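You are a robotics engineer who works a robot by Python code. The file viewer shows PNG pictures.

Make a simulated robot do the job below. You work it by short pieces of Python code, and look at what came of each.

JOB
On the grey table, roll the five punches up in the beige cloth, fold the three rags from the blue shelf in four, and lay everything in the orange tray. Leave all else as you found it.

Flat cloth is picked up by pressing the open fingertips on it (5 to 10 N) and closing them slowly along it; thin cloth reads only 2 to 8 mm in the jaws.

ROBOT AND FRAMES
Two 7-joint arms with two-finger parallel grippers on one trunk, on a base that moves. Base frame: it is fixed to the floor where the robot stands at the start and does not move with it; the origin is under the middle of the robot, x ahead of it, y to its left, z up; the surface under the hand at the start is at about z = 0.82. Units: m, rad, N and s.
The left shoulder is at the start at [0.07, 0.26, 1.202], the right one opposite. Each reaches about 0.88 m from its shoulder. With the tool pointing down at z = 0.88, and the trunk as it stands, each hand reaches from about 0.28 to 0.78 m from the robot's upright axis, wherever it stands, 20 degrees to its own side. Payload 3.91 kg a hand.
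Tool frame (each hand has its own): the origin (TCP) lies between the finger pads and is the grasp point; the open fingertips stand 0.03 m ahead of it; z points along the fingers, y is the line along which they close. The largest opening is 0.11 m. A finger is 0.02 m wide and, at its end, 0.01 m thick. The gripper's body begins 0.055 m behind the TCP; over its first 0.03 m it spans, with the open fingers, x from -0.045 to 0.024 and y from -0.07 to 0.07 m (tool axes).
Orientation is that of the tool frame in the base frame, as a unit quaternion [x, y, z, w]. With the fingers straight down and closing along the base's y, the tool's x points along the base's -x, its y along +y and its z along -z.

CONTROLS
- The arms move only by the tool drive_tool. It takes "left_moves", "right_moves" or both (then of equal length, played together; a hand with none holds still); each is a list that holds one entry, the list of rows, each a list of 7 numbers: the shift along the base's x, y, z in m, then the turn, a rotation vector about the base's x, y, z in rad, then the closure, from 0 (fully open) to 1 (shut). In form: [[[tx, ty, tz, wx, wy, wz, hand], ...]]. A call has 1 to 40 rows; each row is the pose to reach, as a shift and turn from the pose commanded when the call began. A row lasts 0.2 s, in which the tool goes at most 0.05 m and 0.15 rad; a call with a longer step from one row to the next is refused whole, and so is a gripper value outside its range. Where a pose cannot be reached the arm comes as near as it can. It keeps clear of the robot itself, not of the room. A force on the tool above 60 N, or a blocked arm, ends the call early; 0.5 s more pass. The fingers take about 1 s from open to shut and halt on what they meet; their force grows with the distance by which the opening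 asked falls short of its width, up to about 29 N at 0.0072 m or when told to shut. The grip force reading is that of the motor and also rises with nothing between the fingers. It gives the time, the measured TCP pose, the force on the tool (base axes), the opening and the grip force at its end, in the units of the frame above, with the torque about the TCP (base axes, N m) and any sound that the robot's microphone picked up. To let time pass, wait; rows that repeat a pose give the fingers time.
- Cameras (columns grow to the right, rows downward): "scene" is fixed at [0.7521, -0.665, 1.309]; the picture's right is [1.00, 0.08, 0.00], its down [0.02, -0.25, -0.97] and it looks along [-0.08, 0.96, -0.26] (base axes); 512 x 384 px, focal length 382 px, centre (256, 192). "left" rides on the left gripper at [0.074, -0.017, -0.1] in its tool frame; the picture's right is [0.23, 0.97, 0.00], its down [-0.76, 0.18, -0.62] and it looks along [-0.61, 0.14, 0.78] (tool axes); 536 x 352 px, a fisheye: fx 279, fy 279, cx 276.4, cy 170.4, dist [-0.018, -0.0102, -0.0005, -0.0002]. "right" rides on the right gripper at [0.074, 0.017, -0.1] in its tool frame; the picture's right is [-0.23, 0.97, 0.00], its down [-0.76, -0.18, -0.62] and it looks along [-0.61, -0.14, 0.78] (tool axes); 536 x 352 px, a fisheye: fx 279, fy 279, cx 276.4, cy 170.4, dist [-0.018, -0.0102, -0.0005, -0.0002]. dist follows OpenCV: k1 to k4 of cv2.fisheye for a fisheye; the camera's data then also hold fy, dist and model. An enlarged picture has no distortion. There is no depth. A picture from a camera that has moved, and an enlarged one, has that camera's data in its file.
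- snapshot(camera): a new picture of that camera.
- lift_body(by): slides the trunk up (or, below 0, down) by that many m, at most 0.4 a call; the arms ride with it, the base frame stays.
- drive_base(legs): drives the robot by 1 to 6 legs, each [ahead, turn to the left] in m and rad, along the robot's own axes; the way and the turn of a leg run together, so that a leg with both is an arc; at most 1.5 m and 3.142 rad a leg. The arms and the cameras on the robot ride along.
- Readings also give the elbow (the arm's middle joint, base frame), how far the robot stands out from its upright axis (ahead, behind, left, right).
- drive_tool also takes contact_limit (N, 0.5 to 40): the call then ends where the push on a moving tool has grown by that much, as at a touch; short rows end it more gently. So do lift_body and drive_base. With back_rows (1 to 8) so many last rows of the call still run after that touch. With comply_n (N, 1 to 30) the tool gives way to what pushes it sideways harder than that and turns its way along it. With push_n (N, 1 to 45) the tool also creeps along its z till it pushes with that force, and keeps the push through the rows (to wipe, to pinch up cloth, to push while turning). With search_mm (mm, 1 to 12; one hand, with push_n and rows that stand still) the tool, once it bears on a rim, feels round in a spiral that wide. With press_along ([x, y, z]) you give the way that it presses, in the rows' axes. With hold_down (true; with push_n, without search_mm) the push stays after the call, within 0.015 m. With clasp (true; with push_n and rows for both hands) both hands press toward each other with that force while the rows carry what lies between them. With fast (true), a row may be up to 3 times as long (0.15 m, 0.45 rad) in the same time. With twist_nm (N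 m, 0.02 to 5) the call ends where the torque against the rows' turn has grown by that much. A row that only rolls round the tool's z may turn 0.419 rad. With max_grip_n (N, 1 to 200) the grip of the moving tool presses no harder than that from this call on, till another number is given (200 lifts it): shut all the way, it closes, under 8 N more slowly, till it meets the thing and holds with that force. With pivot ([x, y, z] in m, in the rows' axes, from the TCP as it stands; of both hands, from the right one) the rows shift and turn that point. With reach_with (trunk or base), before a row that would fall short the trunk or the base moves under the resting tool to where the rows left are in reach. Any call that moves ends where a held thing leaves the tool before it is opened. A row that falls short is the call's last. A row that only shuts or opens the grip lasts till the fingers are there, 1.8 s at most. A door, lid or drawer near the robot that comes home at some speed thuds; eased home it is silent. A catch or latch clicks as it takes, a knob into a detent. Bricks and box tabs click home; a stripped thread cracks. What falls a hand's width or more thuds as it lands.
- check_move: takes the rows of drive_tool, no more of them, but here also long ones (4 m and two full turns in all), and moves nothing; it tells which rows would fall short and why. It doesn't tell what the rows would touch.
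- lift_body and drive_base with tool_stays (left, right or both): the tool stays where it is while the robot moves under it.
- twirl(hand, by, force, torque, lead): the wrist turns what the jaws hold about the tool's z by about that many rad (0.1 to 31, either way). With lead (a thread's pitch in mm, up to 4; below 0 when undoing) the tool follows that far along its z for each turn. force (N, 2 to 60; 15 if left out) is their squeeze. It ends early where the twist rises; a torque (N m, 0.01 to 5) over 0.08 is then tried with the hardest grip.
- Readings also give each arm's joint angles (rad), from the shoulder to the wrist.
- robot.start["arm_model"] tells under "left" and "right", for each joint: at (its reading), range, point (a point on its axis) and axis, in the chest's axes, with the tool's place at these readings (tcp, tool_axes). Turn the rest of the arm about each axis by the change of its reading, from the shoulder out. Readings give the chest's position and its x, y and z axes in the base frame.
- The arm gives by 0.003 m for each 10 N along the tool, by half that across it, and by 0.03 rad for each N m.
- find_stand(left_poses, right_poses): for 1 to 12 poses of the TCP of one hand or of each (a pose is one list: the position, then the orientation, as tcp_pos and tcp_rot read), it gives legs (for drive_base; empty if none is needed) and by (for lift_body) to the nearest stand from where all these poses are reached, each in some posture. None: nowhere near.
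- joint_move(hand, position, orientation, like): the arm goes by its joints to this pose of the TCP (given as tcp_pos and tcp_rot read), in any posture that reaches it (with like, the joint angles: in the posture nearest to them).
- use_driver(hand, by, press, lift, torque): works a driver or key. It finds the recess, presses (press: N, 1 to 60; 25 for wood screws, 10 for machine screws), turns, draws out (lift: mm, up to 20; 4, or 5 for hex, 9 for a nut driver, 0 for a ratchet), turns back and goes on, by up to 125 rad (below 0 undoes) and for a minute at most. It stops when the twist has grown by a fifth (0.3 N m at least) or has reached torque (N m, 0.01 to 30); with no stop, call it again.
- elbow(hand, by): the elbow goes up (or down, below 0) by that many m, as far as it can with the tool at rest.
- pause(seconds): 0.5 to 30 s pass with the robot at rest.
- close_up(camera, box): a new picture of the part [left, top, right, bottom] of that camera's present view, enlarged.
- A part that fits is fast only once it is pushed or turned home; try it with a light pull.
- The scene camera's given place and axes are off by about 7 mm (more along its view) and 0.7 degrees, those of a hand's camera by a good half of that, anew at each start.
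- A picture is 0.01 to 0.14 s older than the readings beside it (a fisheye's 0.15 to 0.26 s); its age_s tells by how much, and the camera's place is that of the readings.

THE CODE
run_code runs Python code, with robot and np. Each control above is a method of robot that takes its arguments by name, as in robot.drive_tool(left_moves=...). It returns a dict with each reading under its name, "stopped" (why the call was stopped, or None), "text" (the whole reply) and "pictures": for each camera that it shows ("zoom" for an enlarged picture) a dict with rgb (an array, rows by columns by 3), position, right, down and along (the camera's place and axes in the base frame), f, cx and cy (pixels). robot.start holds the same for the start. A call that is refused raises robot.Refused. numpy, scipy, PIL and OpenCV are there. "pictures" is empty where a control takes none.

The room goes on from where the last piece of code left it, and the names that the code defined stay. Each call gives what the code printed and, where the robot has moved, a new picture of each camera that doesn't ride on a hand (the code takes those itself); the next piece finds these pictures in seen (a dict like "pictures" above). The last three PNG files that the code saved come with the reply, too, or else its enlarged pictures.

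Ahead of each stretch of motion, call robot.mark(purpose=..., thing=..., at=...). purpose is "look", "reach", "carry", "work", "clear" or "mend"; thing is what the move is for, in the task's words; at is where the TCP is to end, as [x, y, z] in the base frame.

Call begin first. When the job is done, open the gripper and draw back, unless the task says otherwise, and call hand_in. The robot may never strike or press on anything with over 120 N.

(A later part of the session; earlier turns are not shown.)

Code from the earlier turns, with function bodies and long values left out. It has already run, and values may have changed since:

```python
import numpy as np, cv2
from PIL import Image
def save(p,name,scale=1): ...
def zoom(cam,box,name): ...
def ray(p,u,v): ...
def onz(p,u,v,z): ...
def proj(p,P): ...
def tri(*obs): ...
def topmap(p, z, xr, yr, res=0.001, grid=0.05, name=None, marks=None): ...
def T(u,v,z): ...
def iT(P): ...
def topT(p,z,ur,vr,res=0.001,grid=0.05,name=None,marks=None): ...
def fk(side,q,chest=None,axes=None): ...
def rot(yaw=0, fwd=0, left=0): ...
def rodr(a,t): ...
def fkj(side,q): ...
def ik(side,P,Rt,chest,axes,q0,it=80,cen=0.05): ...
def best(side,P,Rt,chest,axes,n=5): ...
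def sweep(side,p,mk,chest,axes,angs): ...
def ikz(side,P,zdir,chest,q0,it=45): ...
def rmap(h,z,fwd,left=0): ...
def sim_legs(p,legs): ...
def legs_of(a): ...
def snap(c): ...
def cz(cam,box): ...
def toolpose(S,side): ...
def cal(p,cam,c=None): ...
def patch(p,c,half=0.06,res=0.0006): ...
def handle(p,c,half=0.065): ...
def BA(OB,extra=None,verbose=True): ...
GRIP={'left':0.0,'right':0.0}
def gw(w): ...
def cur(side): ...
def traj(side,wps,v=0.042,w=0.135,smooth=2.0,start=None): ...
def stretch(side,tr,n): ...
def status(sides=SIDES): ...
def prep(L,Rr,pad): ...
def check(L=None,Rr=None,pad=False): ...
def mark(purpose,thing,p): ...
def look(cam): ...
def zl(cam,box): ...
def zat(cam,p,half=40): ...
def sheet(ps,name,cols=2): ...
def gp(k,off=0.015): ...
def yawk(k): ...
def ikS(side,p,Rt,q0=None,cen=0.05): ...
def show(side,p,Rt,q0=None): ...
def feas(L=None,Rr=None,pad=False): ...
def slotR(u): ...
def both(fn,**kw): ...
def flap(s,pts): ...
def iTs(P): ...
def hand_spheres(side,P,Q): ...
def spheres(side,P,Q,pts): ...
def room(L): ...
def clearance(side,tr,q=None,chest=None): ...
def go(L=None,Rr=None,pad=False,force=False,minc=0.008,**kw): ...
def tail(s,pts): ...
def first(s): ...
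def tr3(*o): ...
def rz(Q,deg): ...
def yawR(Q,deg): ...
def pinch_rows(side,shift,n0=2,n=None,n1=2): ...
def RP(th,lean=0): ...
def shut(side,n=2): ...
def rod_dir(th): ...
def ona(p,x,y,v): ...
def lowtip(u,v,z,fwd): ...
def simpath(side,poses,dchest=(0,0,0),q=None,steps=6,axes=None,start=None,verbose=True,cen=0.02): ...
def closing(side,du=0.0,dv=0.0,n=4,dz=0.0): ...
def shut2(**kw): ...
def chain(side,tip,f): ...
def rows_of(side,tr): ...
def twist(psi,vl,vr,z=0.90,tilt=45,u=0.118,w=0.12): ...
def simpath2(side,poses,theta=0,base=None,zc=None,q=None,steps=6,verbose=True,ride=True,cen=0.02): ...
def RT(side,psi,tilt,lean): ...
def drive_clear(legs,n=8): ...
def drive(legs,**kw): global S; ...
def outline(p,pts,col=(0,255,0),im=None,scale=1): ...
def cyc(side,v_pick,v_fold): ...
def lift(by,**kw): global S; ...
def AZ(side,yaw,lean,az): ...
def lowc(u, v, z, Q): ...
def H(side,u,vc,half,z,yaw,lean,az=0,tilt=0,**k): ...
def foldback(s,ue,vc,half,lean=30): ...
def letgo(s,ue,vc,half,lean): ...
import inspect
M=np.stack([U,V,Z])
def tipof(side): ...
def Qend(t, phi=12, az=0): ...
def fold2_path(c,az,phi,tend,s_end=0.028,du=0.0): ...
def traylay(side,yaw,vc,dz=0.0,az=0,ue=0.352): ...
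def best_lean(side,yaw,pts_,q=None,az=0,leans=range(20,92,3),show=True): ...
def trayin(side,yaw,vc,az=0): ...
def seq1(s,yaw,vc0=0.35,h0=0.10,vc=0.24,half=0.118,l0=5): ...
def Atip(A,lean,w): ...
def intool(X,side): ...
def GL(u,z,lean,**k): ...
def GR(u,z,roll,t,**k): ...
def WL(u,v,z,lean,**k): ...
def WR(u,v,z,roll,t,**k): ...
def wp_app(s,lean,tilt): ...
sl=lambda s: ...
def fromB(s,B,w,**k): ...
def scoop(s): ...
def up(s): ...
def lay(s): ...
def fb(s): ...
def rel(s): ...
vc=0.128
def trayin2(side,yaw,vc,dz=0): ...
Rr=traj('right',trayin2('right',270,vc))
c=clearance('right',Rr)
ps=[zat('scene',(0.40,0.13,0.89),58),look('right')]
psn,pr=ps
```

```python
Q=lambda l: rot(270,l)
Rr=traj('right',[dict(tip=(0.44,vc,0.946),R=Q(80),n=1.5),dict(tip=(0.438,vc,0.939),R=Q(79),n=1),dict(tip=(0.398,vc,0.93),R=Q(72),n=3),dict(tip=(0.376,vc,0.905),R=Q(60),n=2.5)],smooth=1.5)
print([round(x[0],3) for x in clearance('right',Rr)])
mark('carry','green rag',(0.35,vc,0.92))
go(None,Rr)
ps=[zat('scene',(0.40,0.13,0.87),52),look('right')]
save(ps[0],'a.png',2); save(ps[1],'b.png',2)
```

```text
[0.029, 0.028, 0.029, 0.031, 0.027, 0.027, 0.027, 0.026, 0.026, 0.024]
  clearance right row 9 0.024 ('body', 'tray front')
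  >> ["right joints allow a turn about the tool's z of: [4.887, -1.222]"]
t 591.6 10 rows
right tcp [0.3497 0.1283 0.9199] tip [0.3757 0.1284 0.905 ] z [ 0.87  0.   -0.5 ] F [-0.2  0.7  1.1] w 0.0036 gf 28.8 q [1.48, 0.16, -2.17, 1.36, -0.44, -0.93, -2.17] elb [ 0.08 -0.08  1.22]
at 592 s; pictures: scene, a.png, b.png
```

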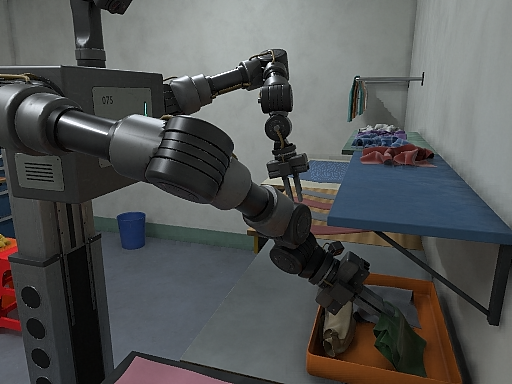

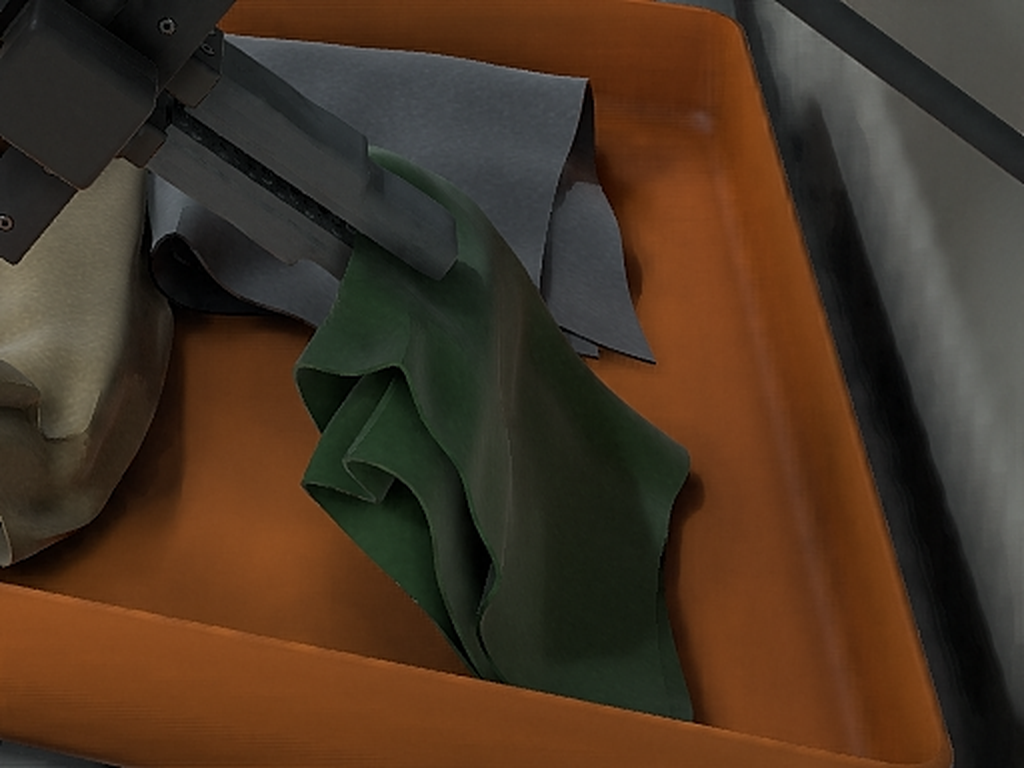

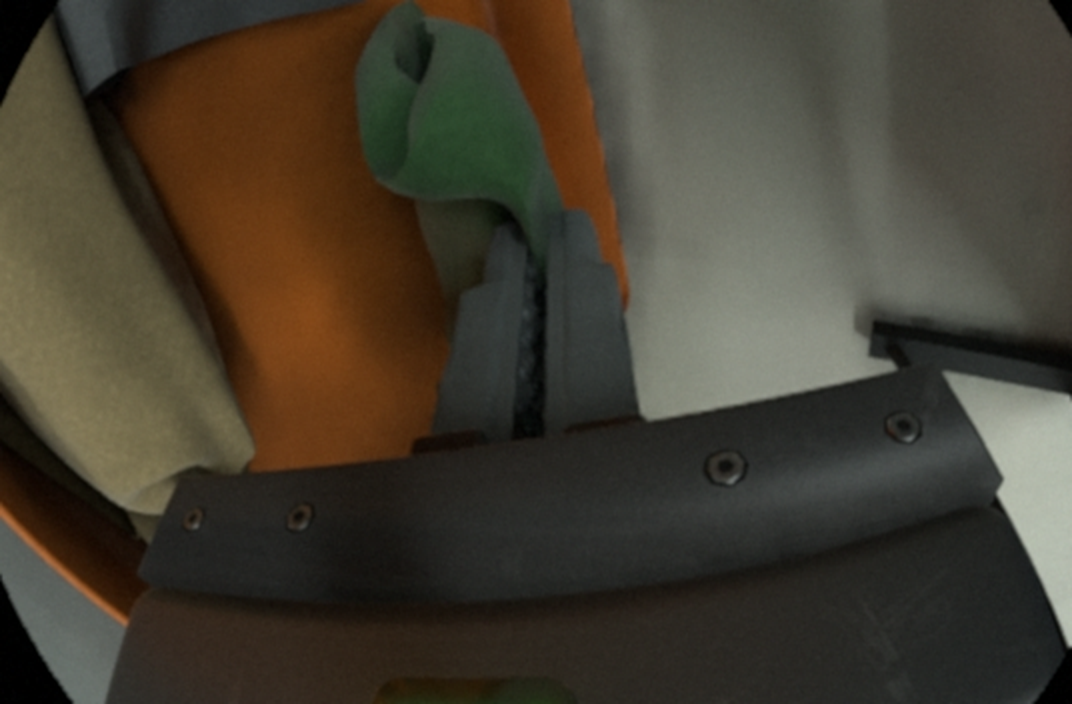

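```python
Rr=traj('right',[dict(tip=(0.366,vc,0.878),R=Q(51),n=2.5),dict(tip=(0.352,vc,0.857),R=Q(40),n=2.5)],smooth=1.5)
c=clearance('right',Rr); print([(round(x[0],3),x[2]) for x in c])
mark('carry','green rag',(0.333,vc,0.88))
go(None,Rr,minc=0.001)
ps=[zat('scene',(0.39,0.13,0.86),52),look('right')]
save(ps[0],'a.png',2); save(ps[1],'b.png',2)
```

```text
[(0.021, 'tray front'), (0.017, 'tray front'), (0.012, 'tray front'), (0.009, 'tray front'), (0.006, 'tray front'), (0.004, 'tray front'), (0.003, 'tray front')]
  clearance right row 6 0.003 ('body', 'tray front')
  >> ["right joints allow a turn about the tool's z of: [5.934, -1.222]"]
t 594.3 7 rows
right tcp [0.333  0.1281 0.8803] tip [0.3522 0.128  0.8572] z [ 0.64 -0.   -0.77] F [-0.6  0.7  0.7] w 0.0036 gf 28.6 q [1.44, 0.13, -2.01, 1.21, -0.75, -0.58, -2.14] elb [ 0.07 -0.06  1.2 ]
at 595 s; pictures: scene, a.png, b.png
```

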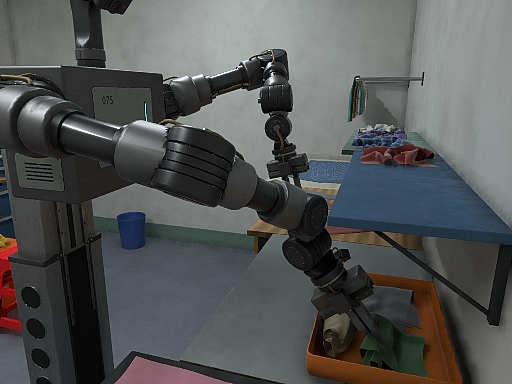

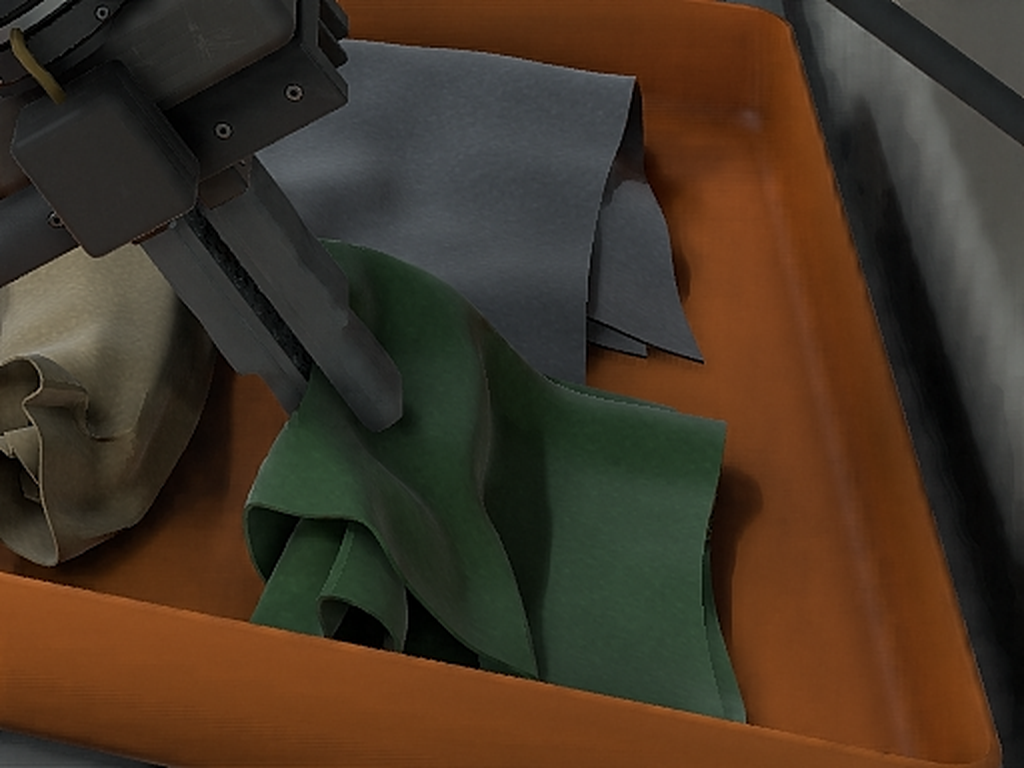

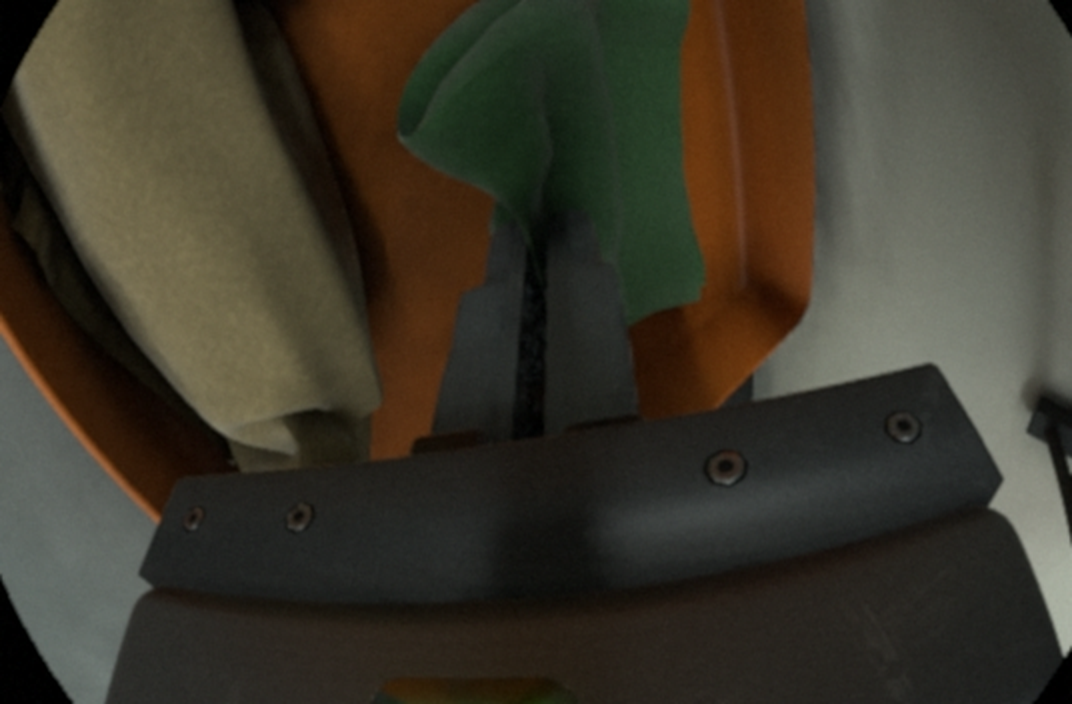

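```python
Rr=traj('right',[dict(tip=(0.329,vc,0.856),R=Q(36),v=0.01),dict(tip=(0.325,vc,0.857),R=Q(34),g=gw(0.016),n=2.5),dict(tip=(0.305,vc,0.876),R=Q(35),v=0.012),dict(tip=(0.25,vc+0.005,0.93),R=Q(35),v=0.025),dict(tip=(0.17,vc+0.02,1.0),R=Q(30))],smooth=1.5)
c=clearance('right',Rr); print([(round(x[0],3),x[2][:5]) for x in c])
mark('clear','green rag',(0.155,vc+0.02,1.026))
go(None,Rr,minc=0.001)
ps=[zat('scene',(0.37,0.19,0.84),58),look('right')]
save(ps[0],'a.png',2); save(ps[1],'b.png',2)
Image.fromarray(np.hstack([topT(p,0.83,(0.22,0.52),(0.0,0.42),res=0.0006) for p in ps])).save('c.png')
```

```text
[(0.004, 'tray '), (0.005, 'tray '), (0.008, 'tray '), (0.009, 'blue '), (0.008, 'blue '), (0.01, 'blue '), (0.016, 'blue '), (0.024, 'blue '), (0.037, 'blue '), (0.055, 'blue '), (0.043, 'blue '), (0.039, 'blue '), (0.046, 'blue '), (0.062, 'blue '), (0.071, 'blue ')]
  clearance right row 0 0.004 ('body', 'tray front')
  >> ["right joints allow a turn about the tool's z of: [4.189, -1.745]"]
t 598.1 15 rows
right tcp [0.1556 0.1472 1.0258] tip [0.1706 0.1472 0.9998] z [ 0.5  -0.   -0.87] F [-0.7  0.4  1. ] w 0.0164 gf 0.2 q [1.89, 0.1, -2.02, 2.02, -1.22, -0.39, -1.25] elb [ 0.07 -0.05  1.38]
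at 598 s; pictures: scene, a.png, b.png, c.png
```

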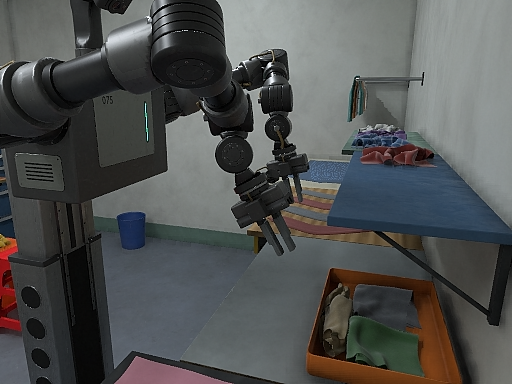

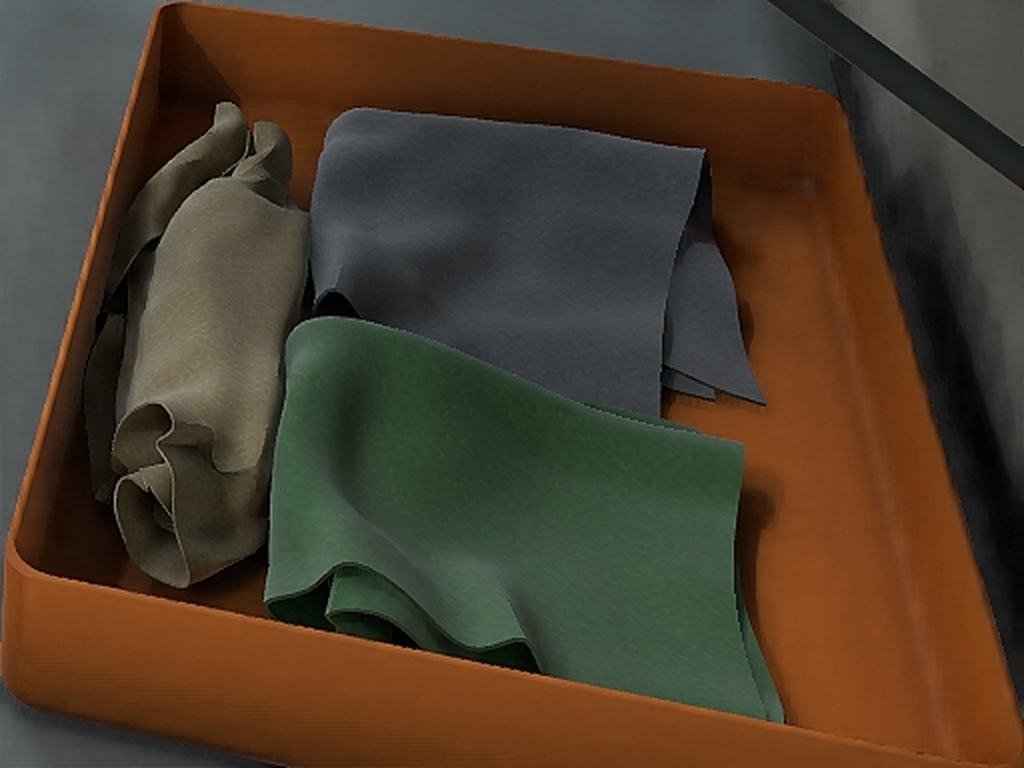

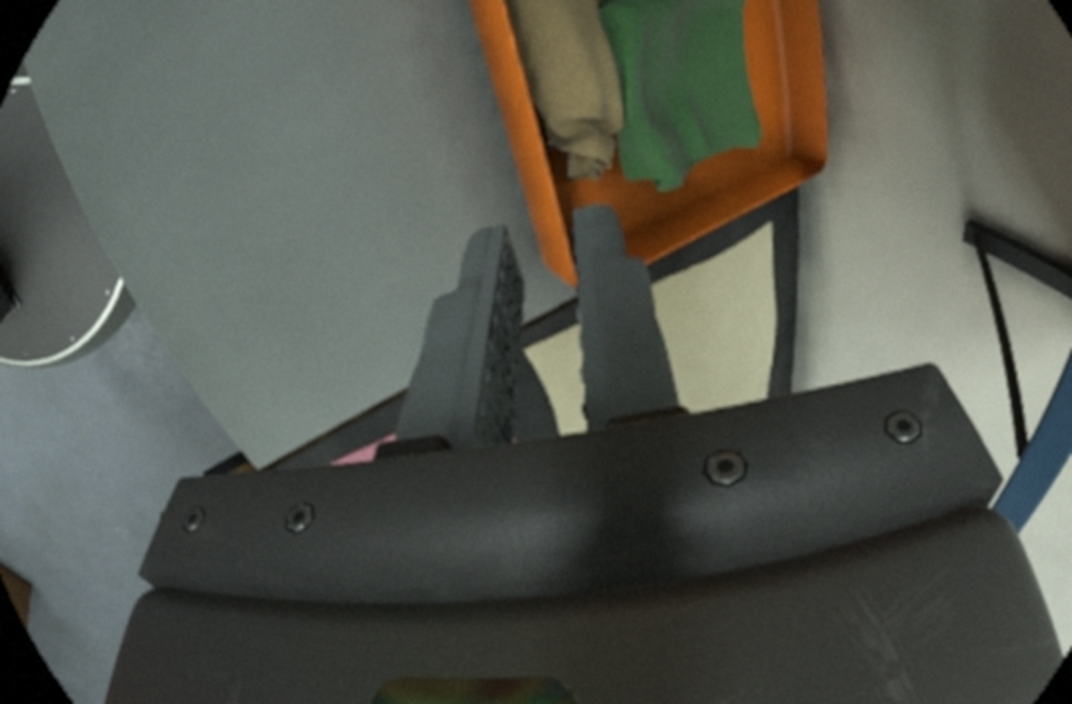

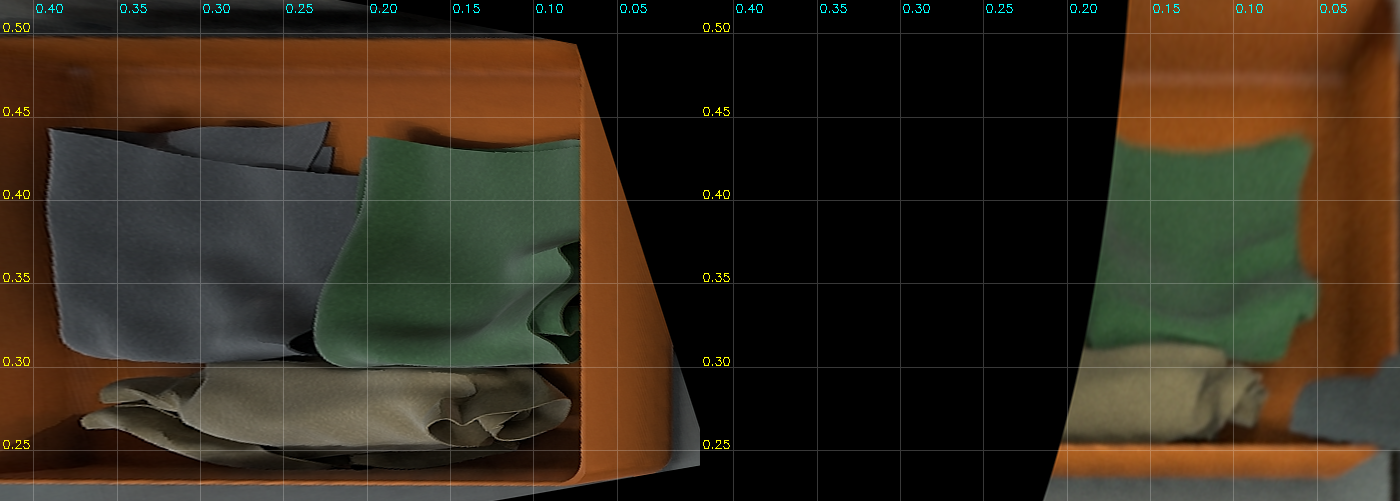

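```python
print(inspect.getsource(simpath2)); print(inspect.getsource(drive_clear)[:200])
p=zat('scene',(0.38,0.56,1.14),30); save(p,'a.png',2)
```

```text
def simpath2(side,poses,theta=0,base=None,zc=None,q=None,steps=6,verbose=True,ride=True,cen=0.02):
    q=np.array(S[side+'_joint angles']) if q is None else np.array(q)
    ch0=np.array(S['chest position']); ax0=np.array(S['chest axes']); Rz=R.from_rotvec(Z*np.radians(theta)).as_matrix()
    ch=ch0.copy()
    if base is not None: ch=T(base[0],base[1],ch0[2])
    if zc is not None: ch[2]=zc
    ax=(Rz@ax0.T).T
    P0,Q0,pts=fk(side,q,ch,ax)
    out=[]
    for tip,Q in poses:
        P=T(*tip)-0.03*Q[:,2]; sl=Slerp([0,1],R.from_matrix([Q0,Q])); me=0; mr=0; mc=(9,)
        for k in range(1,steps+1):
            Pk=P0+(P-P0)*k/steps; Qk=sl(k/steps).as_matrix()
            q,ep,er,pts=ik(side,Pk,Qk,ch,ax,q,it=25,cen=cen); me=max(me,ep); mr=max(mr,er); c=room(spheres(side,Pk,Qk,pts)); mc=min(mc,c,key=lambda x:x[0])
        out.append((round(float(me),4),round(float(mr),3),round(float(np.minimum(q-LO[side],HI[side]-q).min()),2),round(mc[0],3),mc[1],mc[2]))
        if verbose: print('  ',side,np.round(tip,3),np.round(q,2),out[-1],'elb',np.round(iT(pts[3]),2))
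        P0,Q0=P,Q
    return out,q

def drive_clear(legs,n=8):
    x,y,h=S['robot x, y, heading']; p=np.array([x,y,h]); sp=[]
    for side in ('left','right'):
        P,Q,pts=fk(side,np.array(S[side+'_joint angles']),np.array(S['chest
at 598 s; pictures: a.png
```

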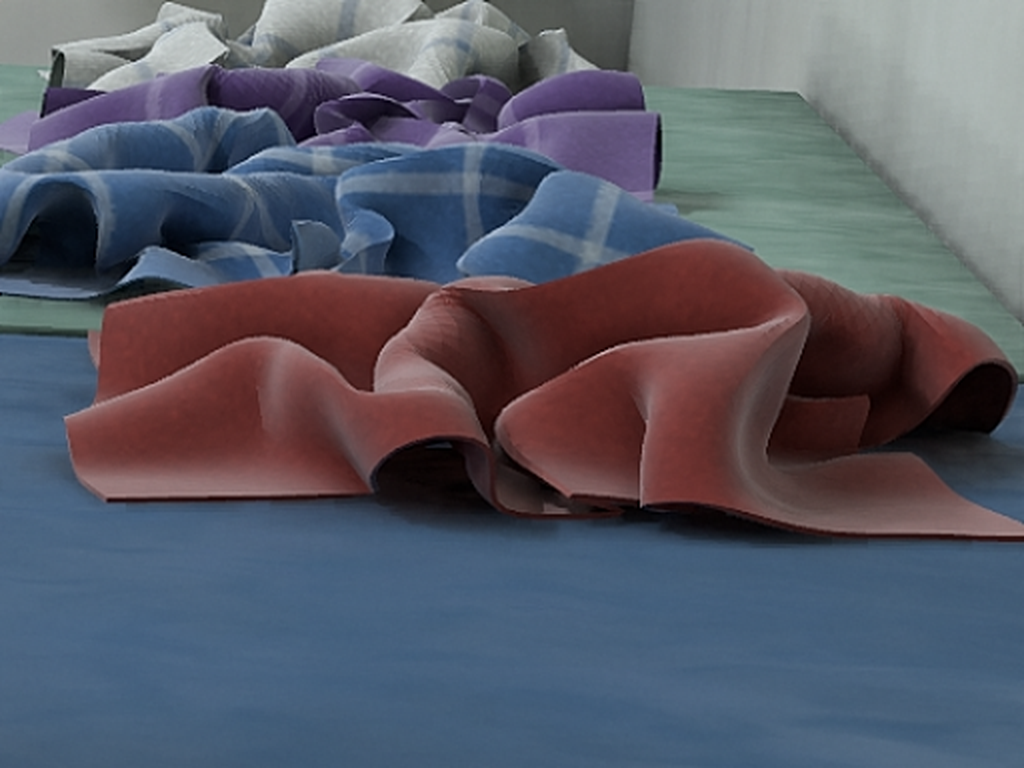

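```python
for th in (18,24,28):
    print('theta',th,drive_clear([[0,np.radians(th)]]))
    for side,yaw,v,A in (('right',270,0.47,0.33),('left',-90,0.652,0.32)):
        poses=[((0.17,v,1.12),rot(yaw,32)),((0.25,v,1.19),rot(yaw,32)),(Atip((A,v,1.132),33,0.1),rot(yaw,33)),(Atip((0.267,v,1.132),33,0.1),rot(yaw,33)),((0.257,v,1.135),rot(yaw,55)),((0.2,v-0.02,1.32),rot(yaw,25))]
        out,q=simpath2(side,poses,theta=th,verbose=False)
        print('  ',side,out)
```

```text
theta 18 [(0.063, 'body', 'blue shelf', array([-0.365,  0.223]), np.float64(17.8))]
   right [(0.0, 0.0, 0.03, 0.07, 'body', 'blue shelf'), (0.0, 0.0, 0.01, 0.124, 'body', 'blue shelf'), (0.0, 0.0, 0.03, 0.047, 'body', 'blue shelf'), (0.0, 0.0, 0.05, 0.051, 'body', 'blue shelf'), (0.0, 0.0, 0.0, 0.083, 'body', 'blue shelf'), (0.0052, 0.017, 0.0, 0.114, 'body', 'blue shelf')]
   left [(0.0, 0.0, 0.36, 0.098, 'body', 'green shelf'), (0.0, 0.0, 0.32, 0.104, 'body', 'green shelf'), (0.0, 0.0, 0.41, 0.038, 'body', 'green shelf'), (0.0, 0.0, 0.36, 0.042, 'body', 'green shelf'), (0.0, 0.0, 0.64, 0.062, 'body', 'green shelf'), (0.0, 0.0, 0.13, 0.088, 'body', 'green shelf')]
theta 24 [(0.063, 'body', 'blue shelf', array([-0.365,  0.223]), np.float64(23.8))]
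   right [(0.0, 0.0, 0.14, 0.079, 'body', 'blue shelf'), (0.0, 0.0, 0.17, 0.124, 'body', 'blue shelf'), (0.0, 0.0, 0.18, 0.047, 'body', 'blue shelf'), (0.0, 0.0, 0.16, 0.051, 'body', 'blue shelf'), (0.0, 0.0, 0.08, 0.083, 'body', 'blue shelf'), (0.0, 0.0, 0.11, 0.114, 'body', 'blue shelf')]
   left [(0.0, 0.0, 0.4, 0.101, 'body', 'green shelf'), (0.0, 0.0, 0.35, 0.104, 'body', 'green shelf'), (0.0, 0.0, 0.43, 0.038, 'body', 'green shelf'), (0.0, 0.0, 0.38, 0.042, 'body', 'green shelf'), (0.0, 0.0, 0.67, 0.062, 'body', 'green shelf'), (0.0, 0.0, 0.14, 0.088, 'body', 'green shelf')]
theta 28 [(0.063, 'body', 'blue shelf', array([-0.365,  0.223]), np.float64(27.8))]
   right [(0.0, 0.0, 0.18, 0.087, 'body', 'blue shelf'), (0.0, 0.0, 0.18, 0.124, 'body', 'blue shelf'), (0.0, 0.0, 0.19, 0.047, 'body', 'blue shelf'), (0.0, 0.0, 0.17, 0.051, 'body', 'blue shelf'), (0.0, 0.0, 0.08, 0.083, 'body', 'blue shelf'), (0.0, 0.0, 0.13, 0.114, 'body', 'blue shelf')]
   left [(0.0, 0.0, 0.43, 0.101, 'body', 'green shelf'), (0.0, 0.0, 0.36, 0.104, 'body', 'green shelf'), (0.0, 0.0, 0.44, 0.038, 'body', 'green shelf'), (0.0, 0.0, 0.39, 0.042, 'body', 'green shelf'), (0.0, 0.0, 0.69, 0.062, 'body', 'green shelf'), (0.0, 0.0, 0.14, 0.088, 'body', 'green shelf')]
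at 598 s; pictures: none, as the robot has not moved
```

```python
mark('reach','red rag',(0.26,0.47,1.2))
drive([[0,float(np.radians(25))]])
def upr(s):
    v=0.652 if s=='left' else 0.47; y=-90 if s=='left' else 270
    return [dict(tip=(0.16,v-0.02,1.13),R=rot(y,32),g=gw(0.05)),dict(tip=(0.215,v,1.18),R=rot(y,33),g=gw(0.09)),dict(tip=(0.272,v,1.165),R=rot(y,33),g=gw(0.095),v=0.025)]
L,Rr=both(upr); print(len(L),len(Rr),feas(L,Rr)[1][:300])
go(L,Rr)
ps=[look('left'),look('right'),zat('scene',(0.33,0.56,1.14),30)]
save(ps[0],'a.png',2); save(ps[1],'b.png',2)
Image.fromarray(np.hstack([topT(p,1.132,(0.22,0.42),(0.42,0.74),res=0.0004) for p in ps[:2]])).save('c.png')
```

```text
t 600.2 base [-0.369  0.221] 25.0 None
left tcp [-0.0514  0.6782  1.0285] tip [-0.0442  0.6814  0.9996] z [ 0.24  0.11 -0.96] F [ 0.3 -0.  -0.7] w 0.0151 gf 0.1 q [2.01, 0.7, -2.17, 2.22, -1.1, -0.18, 1.44] elb [-0.25  0.81  1.38]
right tcp [0.1379 0.3783 1.0257] tip [0.1515 0.3846 0.9997] z [ 0.45  0.21 -0.87] F [-0.8  0.   1.1] w 0.0164 gf 0.1 q [1.89, 0.1, -2.02, 2.02, -1.22, -0.39, -1.25] elb [0.14 0.16 1.38]
12 10 every row is in reach
  >> ["left joints allow a turn about the tool's z of: [4.014, -2.793]", "right joints allow a turn about the tool's z of: [4.538, -1.396]"]
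t 603.1 12 rows
left tcp [0.256  0.6517 1.1902] tip [0.2723 0.6518 1.165 ] z [ 0.54  0.   -0.84] F [ 0.3  0.3 -0.2] w 0.0951 gf 0.0 q [2.02, 0.23, -2.05, 1.14, -0.88, 0.25, 0.63] elb [-0.13  0.69  1.42]
right tcp [0.2556 0.469  1.1898] tip [0.272  0.469  1.1647] z [ 0.55  0.   -0.84] F [-1.  -0.5  1.4] w 0.0953 gf 0.0 q [2.17, -0.22, -2.26, 1.18, -1.17, 0.28, -1.36] elb [0.04 0.24 1.46]
at 603 s; pictures: scene, a.png, b.png, c.png
```

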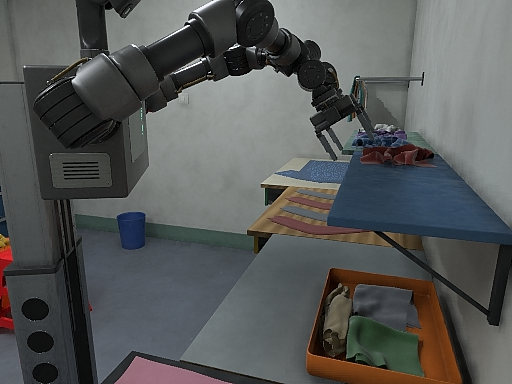

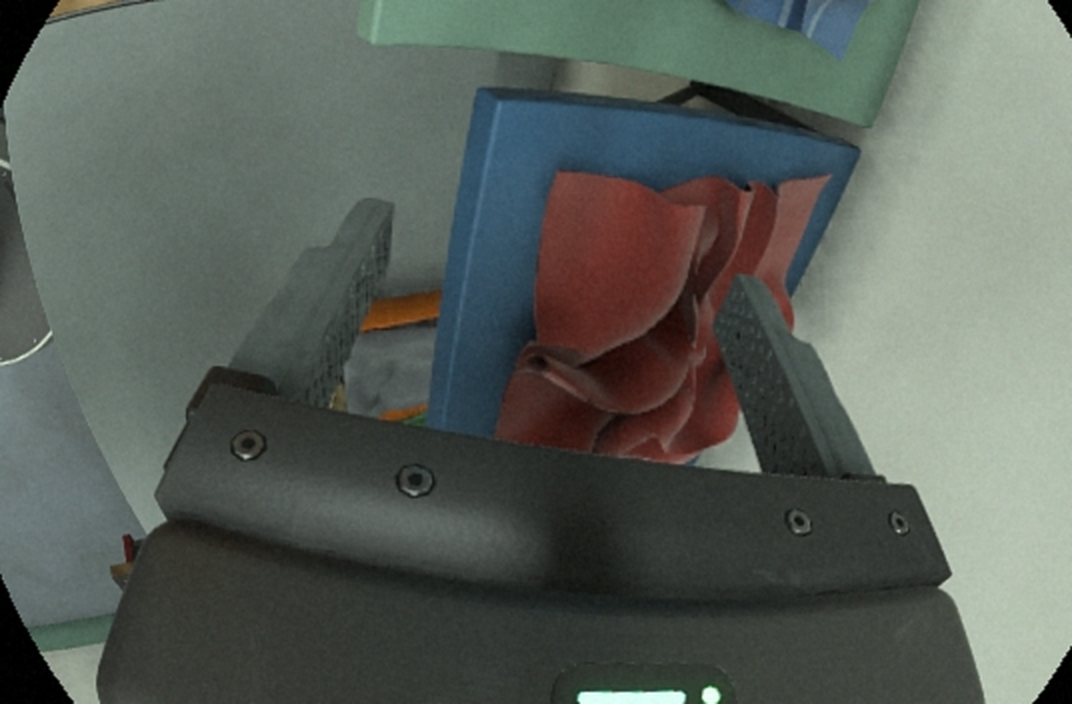

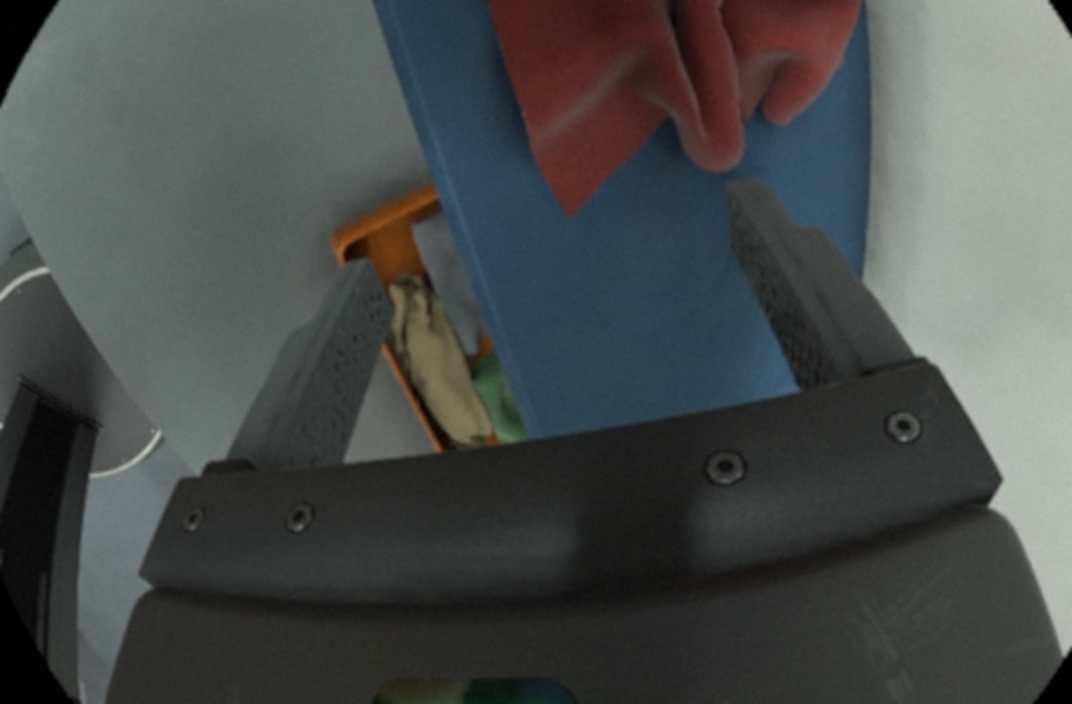

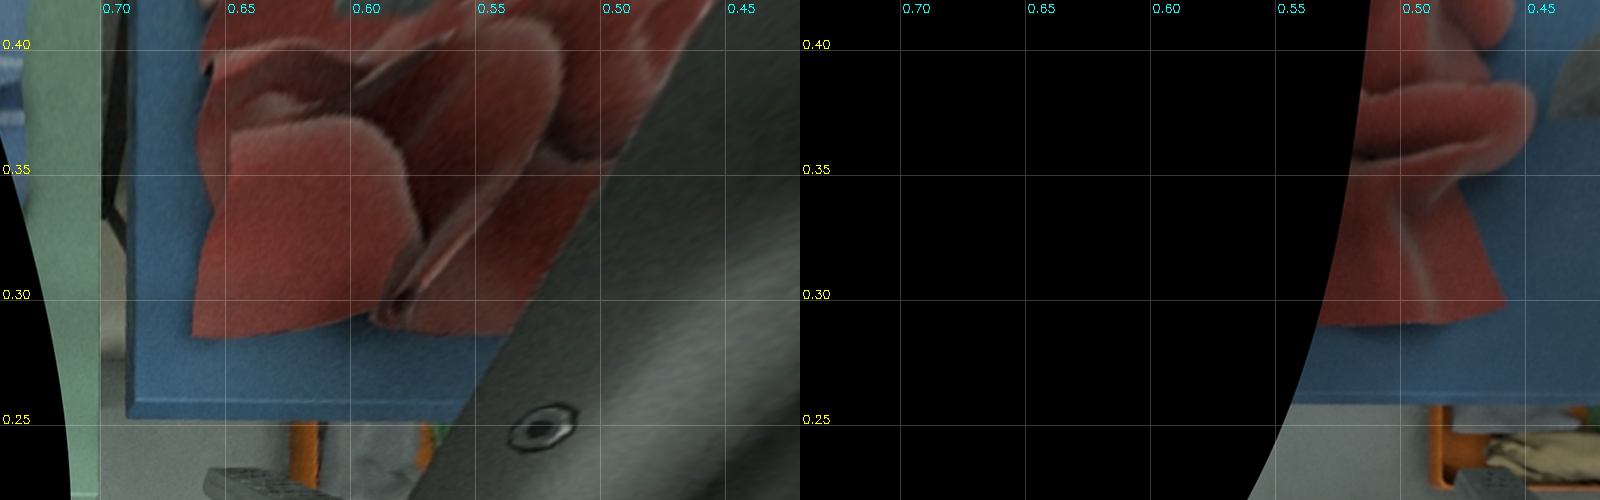

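```python
def atA(s,A,lean,w,az=0,**k):
    Q=yawR(rot(-90 if s=='left' else 270,lean),az); y=M@Q[:,1]; y=y*np.sign(y[2])
    return dict(tip=tuple(np.array(A)-y*w/2),R=Q,g=gw(w),**k)
A0={'right':(0.325,0.483),'left':(0.3185,0.6445)}; AZ0={'right':18,'left':-7}; W0={'right':0.105,'left':0.092}
L,Rr=both(lambda s:[atA(s,(*A0[s],1.165),33,W0[s],AZ0[s],n=3),atA(s,(*A0[s],1.1325 if s=='right' else 1.132),33,W0[s],AZ0[s],n=3.5)],smooth=1.5)
print(feas(L,Rr)[1][:300])
mark('reach','red rag',(0.268,0.465,1.13))
go(L,Rr)
A1={'right':(0.267,0.466),'left':(0.267,0.647)}
L,Rr=both(lambda s:[atA(s,(*A1[s],1.1322 if s=='right' else 1.1316),33,W0[s],0,n=7)],smooth=1.5)
L=[(*cur('left'),GRIP['left'])]*2+L; Rr=[(*cur('right'),GRIP['right'])]*2+Rr
mark('work','red rag',(0.207,0.466,1.129))
go(L,Rr,push_n=3.5,press_along=[0,0,-1])
ps=[look('left'),look('right'),zat('scene',(0.27,0.52,1.135),24)]
sheet(ps[:2],'a.png',2); save(ps[2],'b.png',2)
Image.fromarray(np.hstack([topT(p,1.131,(0.20,0.36),(0.42,0.70),res=0.0004) for p in ps[:2]])).save('c.png')
```

```text
every row is in reach
  >> ["left joints allow a turn about the tool's z of: [3.84, -3.142]", "right joints allow a turn about the tool's z of: [4.712, -1.571]"]
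t 605.2 8 rows
left tcp [0.2639 0.6508 1.1324] tip [0.2801 0.6488 1.1072] z [ 0.54 -0.07 -0.84] F [ 0.2  0.1 -0.1] w 0.0922 gf 0.0 q [1.92, 0.24, -2.06, 1.12, -0.78, 0.24, 0.51] elb [-0.12  0.7   1.38]
right tcp [0.2674 0.4649 1.1296] tip [0.2828 0.4699 1.1044] z [ 0.51  0.17 -0.84] F [-0.5 -0.   1.6] w 0.106 gf 0.2 q [2.07, -0.06, -2.2, 1.36, -1.02, 0.05, -1.59] elb [0.09 0.2  1.43]
  >> ["left joints allow a turn about the tool's z of: [4.014, -2.618]", "right joints allow a turn about the tool's z of: [4.189, -1.92]"]
t 607.9 11 rows
left tcp [0.212  0.6472 1.1302] tip [0.2287 0.6471 1.1053] z [ 0.56 -0.   -0.83] F [ 0.4 -0.   2.7] w 0.0924 gf 1.0 q [1.95, 0.38, -2.01, 1.45, -0.85, 0.02, 0.7] elb [-0.15  0.73  1.39]
right tcp [0.2072 0.4657 1.1285] tip [0.2237 0.4658 1.1034] z [ 0.55  0.   -0.84] F [-0.2  0.2  3.7] w 0.1065 gf 1.1 q [2.08, -0.2, -2.12, 1.38, -1.26, 0.08, -1.18] elb [0.06 0.24 1.43]
at 608 s; pictures: scene, a.png, b.png, c.png
```

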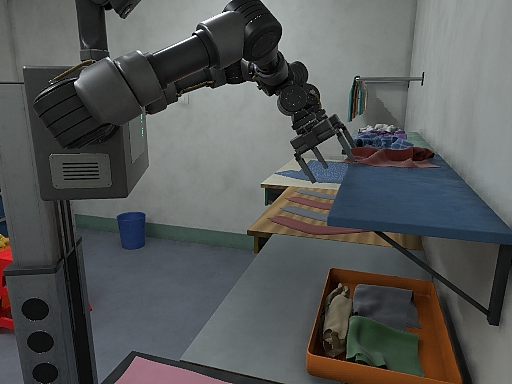

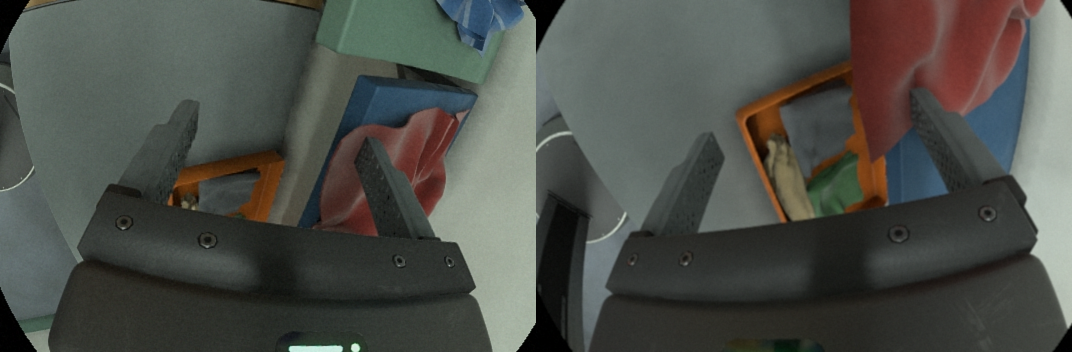

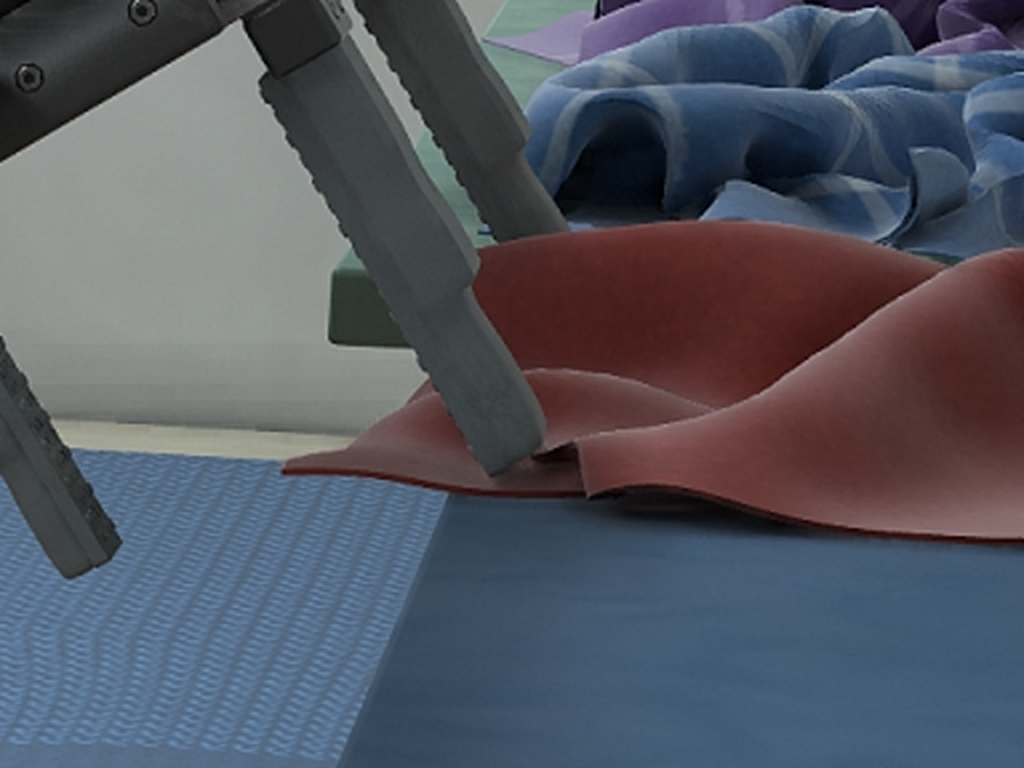

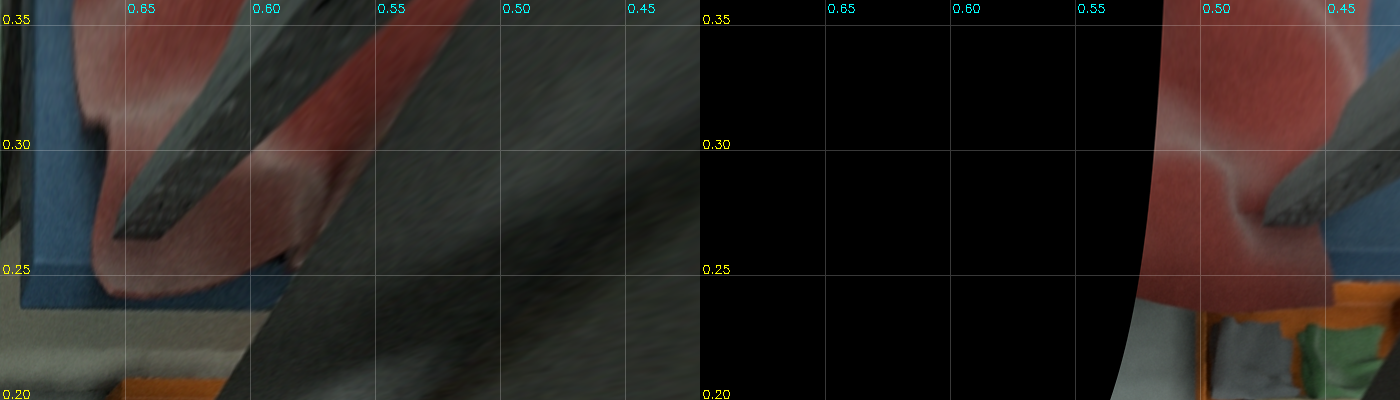

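```python
zL=zl('left',[290,90,410,210]); save(zL,'a.png',2)
print(np.round(iT(zL['position']),3))
```

```text
[0.138 0.721 1.201]
at 608 s; pictures: a.png
```

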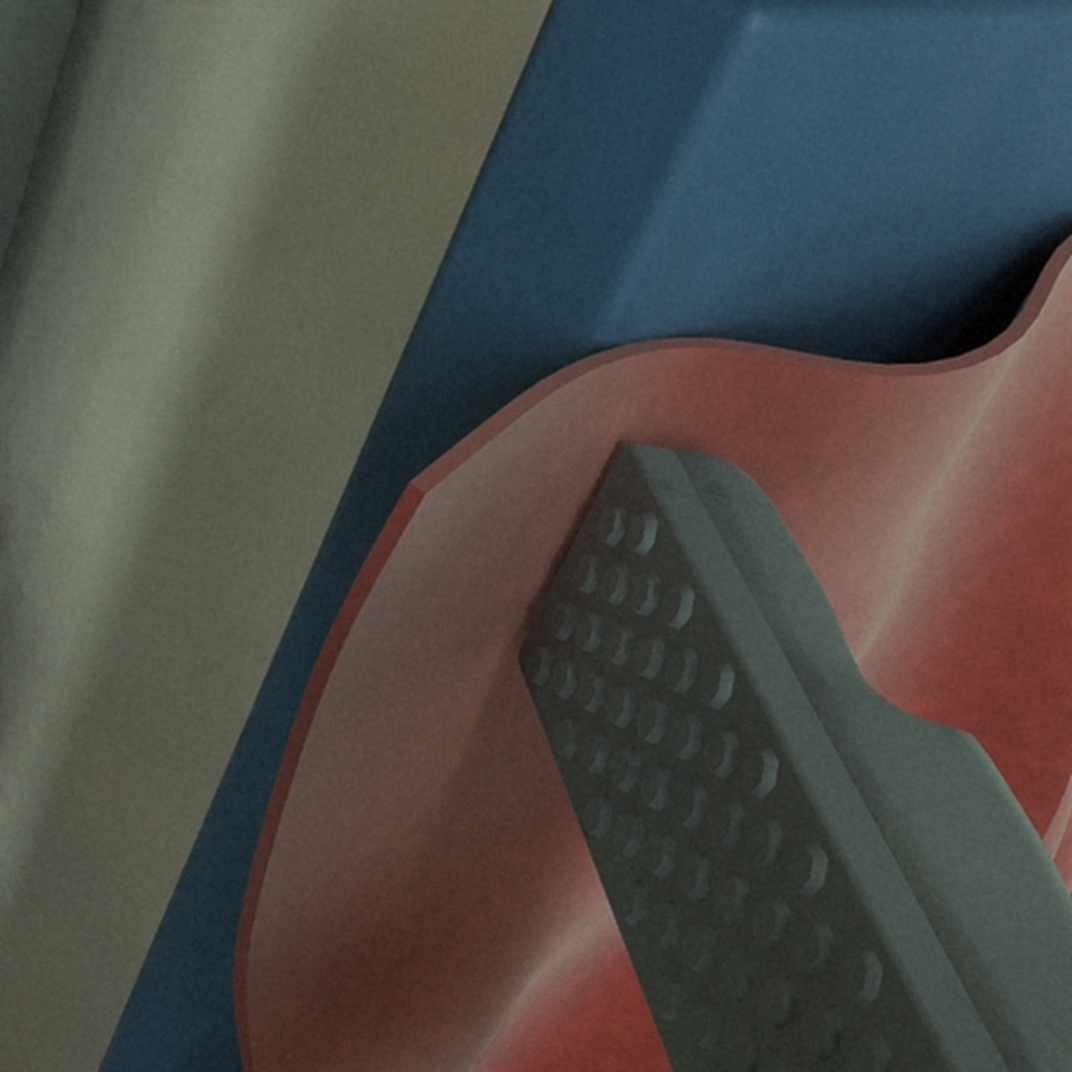

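```python
status()
```

```text
left tcp [0.212  0.6472 1.1302] tip [0.2287 0.6471 1.1053] z [ 0.56 -0.   -0.83] F [ 0.4 -0.   2.7] w 0.0924 gf 1.0 q [1.95, 0.38, -2.01, 1.45, -0.85, 0.02, 0.7] elb [-0.15  0.73  1.39]
right tcp [0.2072 0.4657 1.1285] tip [0.2237 0.4658 1.1034] z [ 0.55  0.   -0.84] F [-0.2  0.2  3.7] w 0.1065 gf 1.1 q [2.08, -0.2, -2.12, 1.38, -1.26, 0.08, -1.18] elb [0.06 0.24 1.43]
at 608 s; pictures: none, as the robot has not moved
```

```python
pl=look('left'); pr=look('right'); ps=look('scene')
sheet([pl,pr,ps],'a.png',cols=2)
zl1=zat('left',(0.25,0.655,1.131),60); zr1=zat('right',(0.25,0.455,1.131),60)
sheet([zl1,zr1],'b.png')
```

```text
at 608 s; pictures: a.png, b.png
```

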